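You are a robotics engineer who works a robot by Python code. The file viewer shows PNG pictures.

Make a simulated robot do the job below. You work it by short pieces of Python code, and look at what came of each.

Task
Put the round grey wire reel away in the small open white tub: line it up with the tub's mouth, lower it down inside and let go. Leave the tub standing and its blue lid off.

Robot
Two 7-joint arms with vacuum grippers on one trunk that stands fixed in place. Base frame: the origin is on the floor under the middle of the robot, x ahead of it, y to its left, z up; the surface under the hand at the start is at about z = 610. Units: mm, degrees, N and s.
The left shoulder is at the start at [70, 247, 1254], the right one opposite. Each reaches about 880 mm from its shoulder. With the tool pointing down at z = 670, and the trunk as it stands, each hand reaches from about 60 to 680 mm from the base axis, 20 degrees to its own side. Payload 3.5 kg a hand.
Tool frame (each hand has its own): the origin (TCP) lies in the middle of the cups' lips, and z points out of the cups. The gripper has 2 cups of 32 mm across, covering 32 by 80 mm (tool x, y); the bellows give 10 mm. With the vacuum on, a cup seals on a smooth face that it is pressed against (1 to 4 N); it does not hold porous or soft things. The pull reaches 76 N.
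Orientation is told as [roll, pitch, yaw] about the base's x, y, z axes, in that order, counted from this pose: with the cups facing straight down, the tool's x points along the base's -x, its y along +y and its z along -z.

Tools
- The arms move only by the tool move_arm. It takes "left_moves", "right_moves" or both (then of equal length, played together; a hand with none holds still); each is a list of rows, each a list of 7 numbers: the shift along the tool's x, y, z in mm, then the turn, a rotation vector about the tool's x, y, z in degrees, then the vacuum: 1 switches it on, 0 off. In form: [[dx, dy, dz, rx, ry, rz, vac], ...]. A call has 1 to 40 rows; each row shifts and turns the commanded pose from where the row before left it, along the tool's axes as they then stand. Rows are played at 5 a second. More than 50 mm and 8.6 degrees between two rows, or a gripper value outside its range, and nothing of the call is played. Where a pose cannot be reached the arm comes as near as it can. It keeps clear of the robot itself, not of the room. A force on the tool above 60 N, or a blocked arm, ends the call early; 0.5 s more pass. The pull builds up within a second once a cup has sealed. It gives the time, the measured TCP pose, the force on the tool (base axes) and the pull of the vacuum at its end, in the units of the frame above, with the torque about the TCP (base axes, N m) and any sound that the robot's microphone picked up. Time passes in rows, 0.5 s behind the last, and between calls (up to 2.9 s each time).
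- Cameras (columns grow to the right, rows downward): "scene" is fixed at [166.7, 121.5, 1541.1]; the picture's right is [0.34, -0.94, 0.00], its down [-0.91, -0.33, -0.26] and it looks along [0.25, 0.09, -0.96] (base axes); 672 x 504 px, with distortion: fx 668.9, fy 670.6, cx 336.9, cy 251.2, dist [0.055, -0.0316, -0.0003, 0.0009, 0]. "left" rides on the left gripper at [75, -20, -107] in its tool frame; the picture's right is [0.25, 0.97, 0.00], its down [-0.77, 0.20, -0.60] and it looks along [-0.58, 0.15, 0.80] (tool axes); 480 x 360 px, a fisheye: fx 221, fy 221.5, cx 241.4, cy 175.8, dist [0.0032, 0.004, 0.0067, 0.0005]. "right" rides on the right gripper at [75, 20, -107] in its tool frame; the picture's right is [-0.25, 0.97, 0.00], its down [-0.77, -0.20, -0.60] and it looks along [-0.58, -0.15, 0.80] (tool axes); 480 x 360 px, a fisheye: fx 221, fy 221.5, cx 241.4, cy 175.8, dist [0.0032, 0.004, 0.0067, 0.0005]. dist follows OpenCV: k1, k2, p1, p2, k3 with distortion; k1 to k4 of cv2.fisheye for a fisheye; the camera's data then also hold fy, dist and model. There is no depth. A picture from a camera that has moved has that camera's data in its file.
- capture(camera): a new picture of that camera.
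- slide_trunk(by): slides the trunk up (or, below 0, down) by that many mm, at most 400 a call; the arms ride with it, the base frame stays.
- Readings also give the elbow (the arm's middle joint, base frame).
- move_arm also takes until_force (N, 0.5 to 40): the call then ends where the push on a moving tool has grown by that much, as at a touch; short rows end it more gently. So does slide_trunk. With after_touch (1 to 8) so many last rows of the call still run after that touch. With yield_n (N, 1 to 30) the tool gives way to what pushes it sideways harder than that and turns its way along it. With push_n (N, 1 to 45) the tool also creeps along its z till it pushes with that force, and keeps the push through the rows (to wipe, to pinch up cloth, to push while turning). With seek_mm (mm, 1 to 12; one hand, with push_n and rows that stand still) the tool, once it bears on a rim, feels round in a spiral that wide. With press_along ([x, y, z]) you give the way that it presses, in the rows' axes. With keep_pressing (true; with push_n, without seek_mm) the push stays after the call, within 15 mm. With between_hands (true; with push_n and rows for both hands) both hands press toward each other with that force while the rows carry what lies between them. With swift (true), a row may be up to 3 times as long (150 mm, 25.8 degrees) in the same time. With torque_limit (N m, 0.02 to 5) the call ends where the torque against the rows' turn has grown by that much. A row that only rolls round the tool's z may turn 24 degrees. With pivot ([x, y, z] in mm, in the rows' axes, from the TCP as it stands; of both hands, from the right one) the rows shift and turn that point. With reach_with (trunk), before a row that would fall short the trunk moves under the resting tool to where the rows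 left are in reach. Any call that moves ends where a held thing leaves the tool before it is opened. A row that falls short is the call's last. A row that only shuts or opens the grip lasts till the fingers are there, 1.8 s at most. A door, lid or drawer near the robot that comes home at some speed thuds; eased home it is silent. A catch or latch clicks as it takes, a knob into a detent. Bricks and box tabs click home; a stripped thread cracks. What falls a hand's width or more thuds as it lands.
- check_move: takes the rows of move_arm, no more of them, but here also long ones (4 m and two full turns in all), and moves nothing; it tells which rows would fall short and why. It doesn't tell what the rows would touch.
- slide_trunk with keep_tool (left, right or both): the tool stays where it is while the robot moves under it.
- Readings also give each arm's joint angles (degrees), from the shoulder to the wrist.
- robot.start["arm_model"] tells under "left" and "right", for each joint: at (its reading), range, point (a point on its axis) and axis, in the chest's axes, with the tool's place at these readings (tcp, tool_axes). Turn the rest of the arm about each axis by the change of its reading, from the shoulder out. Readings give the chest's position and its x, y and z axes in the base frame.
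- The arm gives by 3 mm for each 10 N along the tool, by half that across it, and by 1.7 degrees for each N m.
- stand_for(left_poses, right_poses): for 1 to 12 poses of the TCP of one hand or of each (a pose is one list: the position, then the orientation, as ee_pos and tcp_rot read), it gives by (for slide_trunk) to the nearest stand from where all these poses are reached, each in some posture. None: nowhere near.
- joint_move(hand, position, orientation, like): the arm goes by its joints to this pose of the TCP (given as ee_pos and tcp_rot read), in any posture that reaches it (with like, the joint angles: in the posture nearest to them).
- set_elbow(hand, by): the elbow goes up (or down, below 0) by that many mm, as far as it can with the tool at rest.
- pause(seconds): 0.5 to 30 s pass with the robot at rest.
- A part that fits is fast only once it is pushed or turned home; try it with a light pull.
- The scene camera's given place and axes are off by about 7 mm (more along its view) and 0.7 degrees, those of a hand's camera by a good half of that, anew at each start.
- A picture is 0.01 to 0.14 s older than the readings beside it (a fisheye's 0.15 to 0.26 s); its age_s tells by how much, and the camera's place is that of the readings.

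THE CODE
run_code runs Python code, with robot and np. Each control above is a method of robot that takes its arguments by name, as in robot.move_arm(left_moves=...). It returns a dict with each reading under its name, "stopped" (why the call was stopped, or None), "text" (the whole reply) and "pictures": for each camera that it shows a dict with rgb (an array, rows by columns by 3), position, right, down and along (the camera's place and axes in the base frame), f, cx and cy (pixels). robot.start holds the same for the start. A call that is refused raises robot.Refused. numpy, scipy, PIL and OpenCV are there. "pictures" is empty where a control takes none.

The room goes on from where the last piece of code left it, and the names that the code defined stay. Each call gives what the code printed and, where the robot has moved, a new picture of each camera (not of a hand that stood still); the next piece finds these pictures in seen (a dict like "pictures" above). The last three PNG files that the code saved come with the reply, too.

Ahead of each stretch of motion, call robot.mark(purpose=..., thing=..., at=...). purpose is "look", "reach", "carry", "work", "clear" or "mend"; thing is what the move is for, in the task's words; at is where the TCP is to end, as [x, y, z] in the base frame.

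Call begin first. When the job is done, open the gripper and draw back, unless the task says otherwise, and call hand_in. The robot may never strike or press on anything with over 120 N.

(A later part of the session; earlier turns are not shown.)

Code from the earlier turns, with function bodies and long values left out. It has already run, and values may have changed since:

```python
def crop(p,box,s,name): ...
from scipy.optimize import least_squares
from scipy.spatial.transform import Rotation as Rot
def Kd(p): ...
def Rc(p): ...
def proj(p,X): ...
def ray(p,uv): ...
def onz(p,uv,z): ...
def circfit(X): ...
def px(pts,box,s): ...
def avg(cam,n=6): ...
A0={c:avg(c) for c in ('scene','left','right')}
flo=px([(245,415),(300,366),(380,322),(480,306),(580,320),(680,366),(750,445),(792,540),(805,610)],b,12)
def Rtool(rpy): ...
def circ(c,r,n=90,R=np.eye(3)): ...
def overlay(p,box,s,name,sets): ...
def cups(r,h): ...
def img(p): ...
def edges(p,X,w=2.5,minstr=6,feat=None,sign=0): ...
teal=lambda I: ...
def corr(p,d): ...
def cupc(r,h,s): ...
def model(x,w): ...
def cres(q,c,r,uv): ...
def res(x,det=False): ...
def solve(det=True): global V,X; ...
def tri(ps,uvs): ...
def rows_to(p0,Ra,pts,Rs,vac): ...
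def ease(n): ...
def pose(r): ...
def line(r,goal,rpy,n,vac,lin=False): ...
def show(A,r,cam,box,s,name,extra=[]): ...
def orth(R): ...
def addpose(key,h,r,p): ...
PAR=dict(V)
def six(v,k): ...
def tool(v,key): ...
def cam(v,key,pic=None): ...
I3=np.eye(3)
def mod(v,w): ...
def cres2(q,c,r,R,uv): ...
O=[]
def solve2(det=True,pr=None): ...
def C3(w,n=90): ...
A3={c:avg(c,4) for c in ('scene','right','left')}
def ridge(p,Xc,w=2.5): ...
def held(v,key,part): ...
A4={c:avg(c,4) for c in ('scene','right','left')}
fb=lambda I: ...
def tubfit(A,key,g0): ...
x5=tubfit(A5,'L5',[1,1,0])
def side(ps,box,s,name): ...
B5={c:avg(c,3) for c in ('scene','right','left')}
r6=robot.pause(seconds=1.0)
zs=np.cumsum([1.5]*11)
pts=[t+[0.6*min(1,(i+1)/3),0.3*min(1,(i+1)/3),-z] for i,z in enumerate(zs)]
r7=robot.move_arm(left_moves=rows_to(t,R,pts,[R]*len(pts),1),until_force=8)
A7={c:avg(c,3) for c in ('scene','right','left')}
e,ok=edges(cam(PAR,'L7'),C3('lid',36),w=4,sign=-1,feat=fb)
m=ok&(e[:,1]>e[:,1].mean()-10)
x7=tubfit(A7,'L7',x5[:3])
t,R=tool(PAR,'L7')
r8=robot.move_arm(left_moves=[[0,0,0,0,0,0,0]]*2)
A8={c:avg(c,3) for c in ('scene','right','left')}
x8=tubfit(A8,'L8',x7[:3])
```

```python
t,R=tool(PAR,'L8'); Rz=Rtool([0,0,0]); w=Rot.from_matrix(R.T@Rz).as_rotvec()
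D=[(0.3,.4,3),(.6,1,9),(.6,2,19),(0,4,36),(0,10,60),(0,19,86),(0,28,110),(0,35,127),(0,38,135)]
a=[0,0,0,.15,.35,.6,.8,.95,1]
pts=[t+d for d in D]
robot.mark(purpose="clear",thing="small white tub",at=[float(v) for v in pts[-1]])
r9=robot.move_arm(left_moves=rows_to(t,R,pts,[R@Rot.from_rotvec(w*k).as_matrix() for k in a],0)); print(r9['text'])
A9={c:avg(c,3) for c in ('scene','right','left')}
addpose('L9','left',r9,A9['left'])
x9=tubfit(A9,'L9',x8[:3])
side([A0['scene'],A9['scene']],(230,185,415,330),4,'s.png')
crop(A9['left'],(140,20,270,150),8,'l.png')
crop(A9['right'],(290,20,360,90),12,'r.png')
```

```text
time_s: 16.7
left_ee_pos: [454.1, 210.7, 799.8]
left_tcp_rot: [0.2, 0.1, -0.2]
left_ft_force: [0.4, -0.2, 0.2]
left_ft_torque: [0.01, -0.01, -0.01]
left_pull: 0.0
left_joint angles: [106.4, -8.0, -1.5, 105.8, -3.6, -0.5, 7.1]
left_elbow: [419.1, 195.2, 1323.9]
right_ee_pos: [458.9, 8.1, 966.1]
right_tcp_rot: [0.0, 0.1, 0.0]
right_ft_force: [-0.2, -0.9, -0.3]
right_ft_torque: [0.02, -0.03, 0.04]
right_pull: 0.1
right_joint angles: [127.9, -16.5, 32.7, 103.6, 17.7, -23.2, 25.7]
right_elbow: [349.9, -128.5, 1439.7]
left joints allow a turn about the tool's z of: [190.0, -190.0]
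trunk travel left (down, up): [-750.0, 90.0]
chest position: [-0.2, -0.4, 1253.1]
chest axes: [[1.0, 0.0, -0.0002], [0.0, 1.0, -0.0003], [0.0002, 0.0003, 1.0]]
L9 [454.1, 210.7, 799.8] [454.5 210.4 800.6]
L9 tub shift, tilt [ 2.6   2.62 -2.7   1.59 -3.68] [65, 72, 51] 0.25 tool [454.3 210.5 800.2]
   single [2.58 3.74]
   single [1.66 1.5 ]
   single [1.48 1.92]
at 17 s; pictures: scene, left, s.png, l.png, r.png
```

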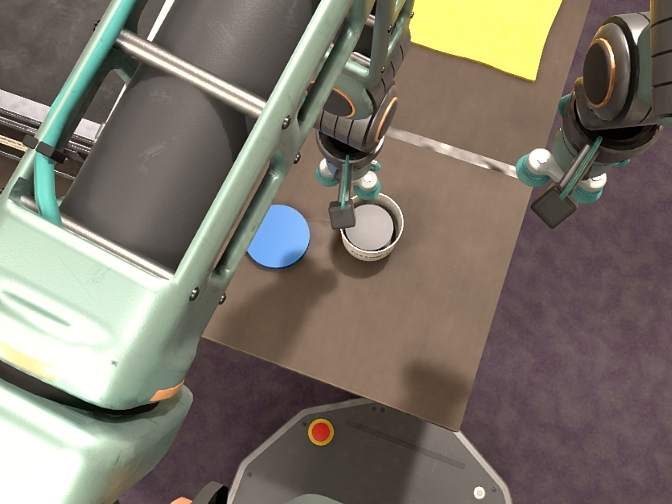

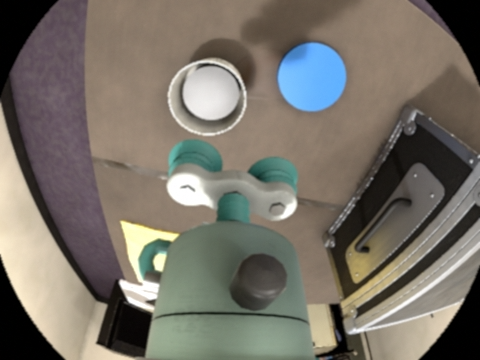

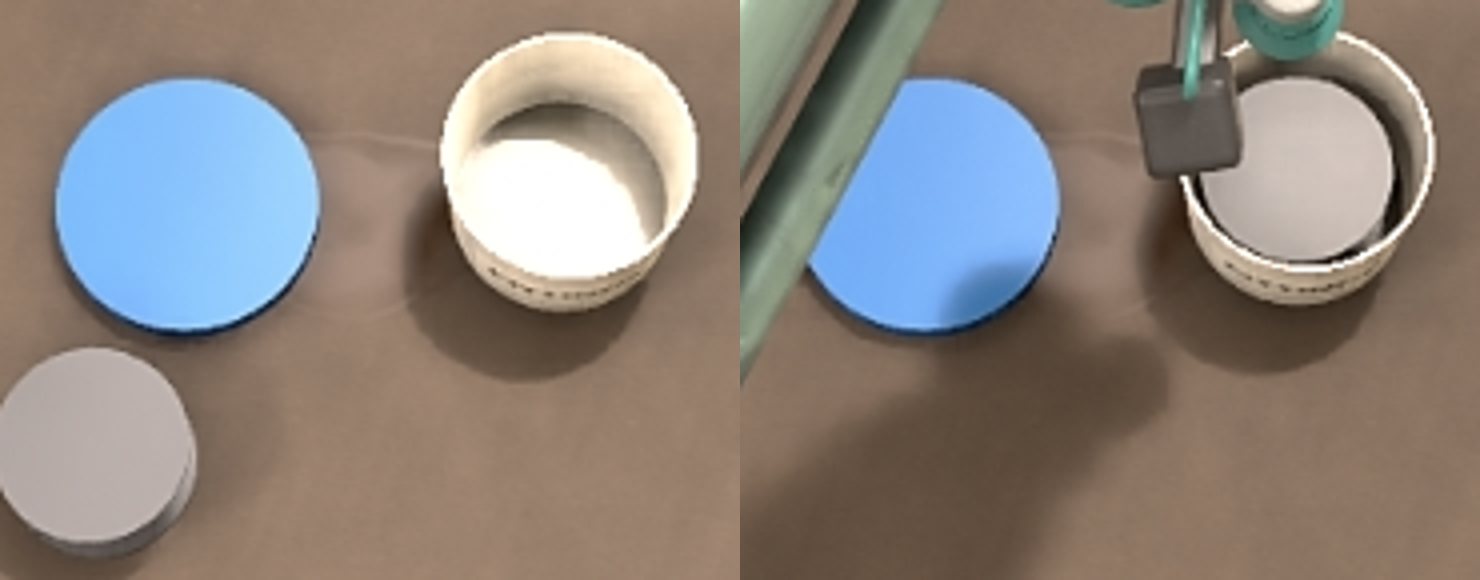

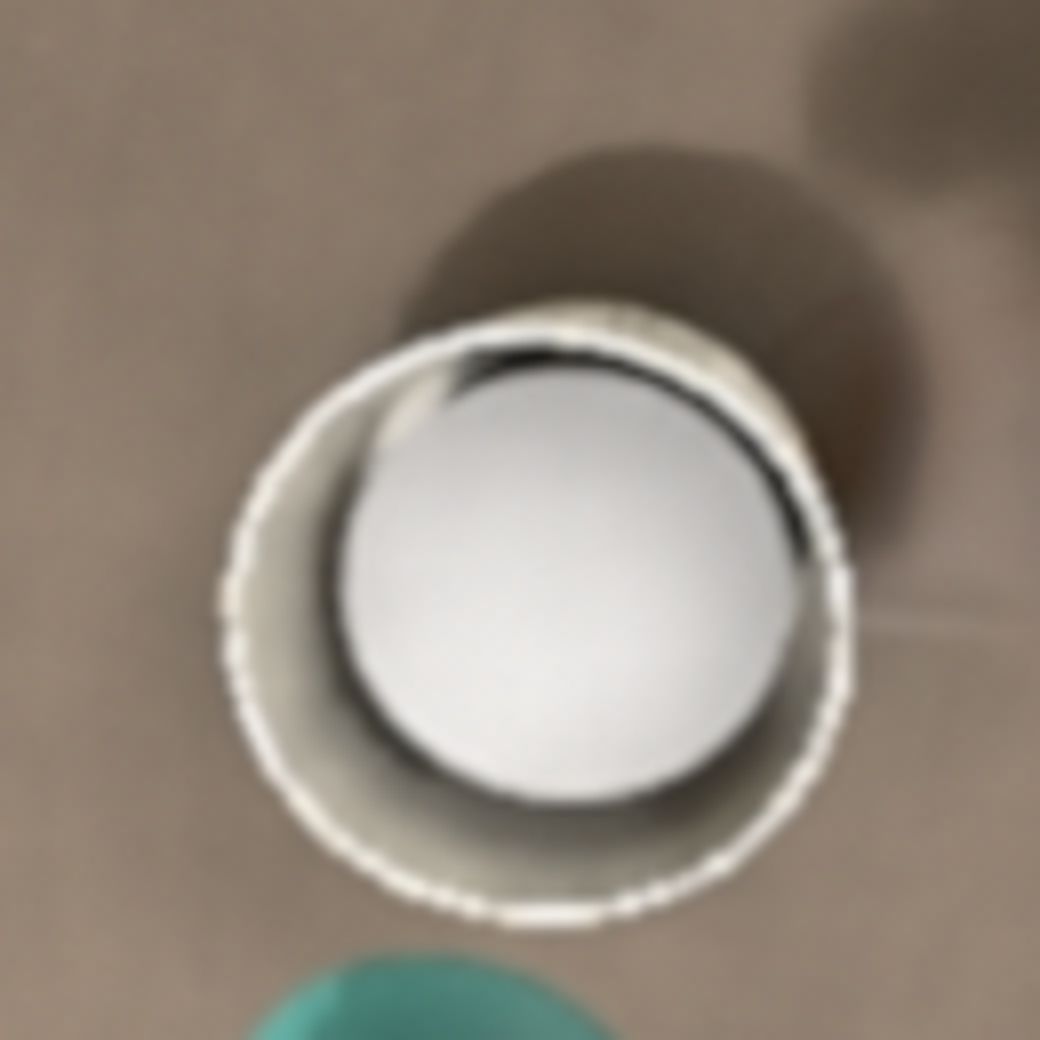

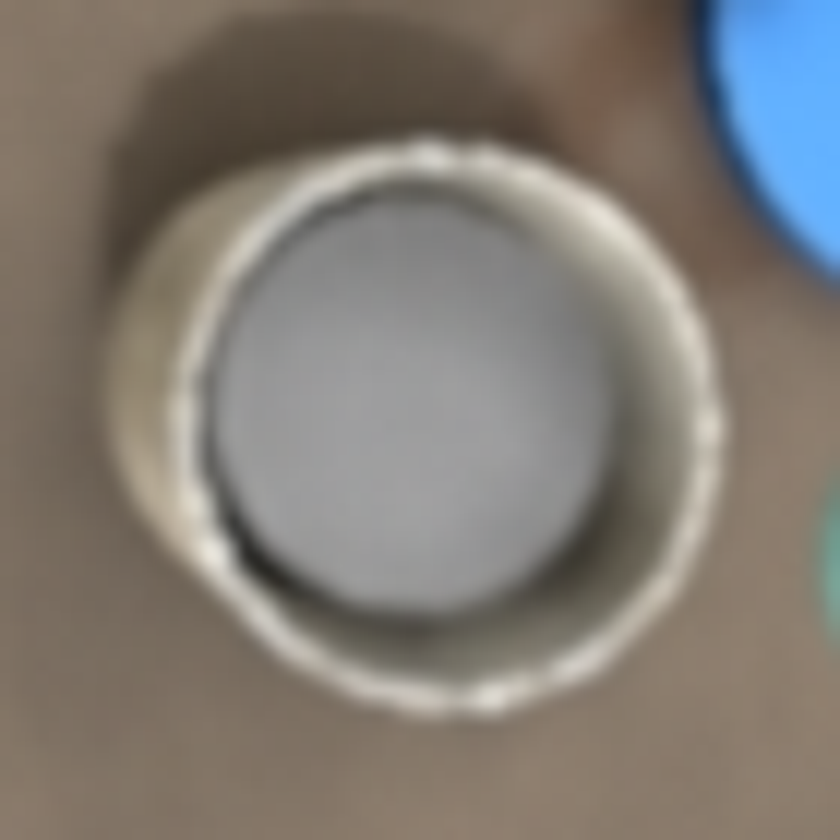

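```python
e,ok=edges(cam(PAR,'L9'),C3('lid',36),w=4,sign=-1,feat=fb); O.append(('L9','lid',e[ok],.7))
import io,contextlib
with contextlib.redirect_stdout(io.StringIO()): solve2(False)
x9=tubfit(A9,'L9',x8[:3])
Q=[cam(PAR,'L9'),cam(PAR,'R0',A9['right']),cam(PAR,'scene',A9['scene'])]
Es=[px([(341,590),(362,485),(470,388),(570,365),(680,396),(760,470),(793,560),(745,725),(660,785),(560,803),(460,772),(380,700)],(140,20),8),
    px([(213,400),(255,270),(330,213),(410,197),(610,440),(550,555),(420,612),(320,587),(245,515)],(290,20),12),
    px([(1296-740,76),(1360-740,100),(1393-740,168),(1365-740,234),(1296-740,261),(1230-740,236)],(230,185),4)]
s=least_squares(lambda x:np.concatenate([cres2(q,x,PAR['rr'],I3,e) for q,e in zip(Q,Es)]),[456,176,645.])
print('reel top',s.x.round(1),'rms',np.sqrt(np.mean(s.fun**2)).round(2),'top when on the table',round(PAR['rz'],1),'rim',round(PAR['tz'],1))
```

```text
L9 tub shift, tilt [ 1.78  1.89 -1.18  0.32 -0.77] [72, 72, 52] 0.1 tool [453.9 209.  798.4]
   single [1.4  2.01]
   single [1.64 1.49]
   single [1.47 1.9 ]
reel top [455.  176.8 650.5] rms 0.24 top when on the table 643.4 rim 670.0
at 17 s; pictures: none, as the robot has not moved
```

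```python
x=np.r_[s.x,0,0]
Es=[]
for q in Q:
    e,ok=edges(q,circ(x[:3],PAR['rr'],72),w=1.5,sign=-1,minstr=18,feat=lambda I:(I.mean(2)/255)**(1/2.2)*255); Es.append(e[ok])
f=lambda x:np.concatenate([cres2(q,x[:3],x[5],Rot.from_rotvec(np.radians([x[3],x[4],0])).as_matrix(),e) for q,e in zip(Q,Es)])
s2=least_squares(f,np.r_[x,34],loss='cauchy',f_scale=.3); print([len(e) for e in Es],s2.x.round(1),np.median(abs(s2.fun)).round(2))
qs=cam(PAR,'scene')
s3=least_squares(lambda y:cres2(qs,np.array([PAR['tx'],PAR['ty'],y[0]]),y[1],I3,flo),[612,38.]); print('floor z, r',s3.x.round(1),'table',round(PAR['tab'],1))
```

```text
[67, 32, 60] [455.5 176.7 649.7  -0.1   1.2  34. ] 0.09
floor z, r [613.   38.8] table 609.9
at 17 s; pictures: none, as the robot has not moved
```

Request:
hand_in()

```text
Handed in.
```

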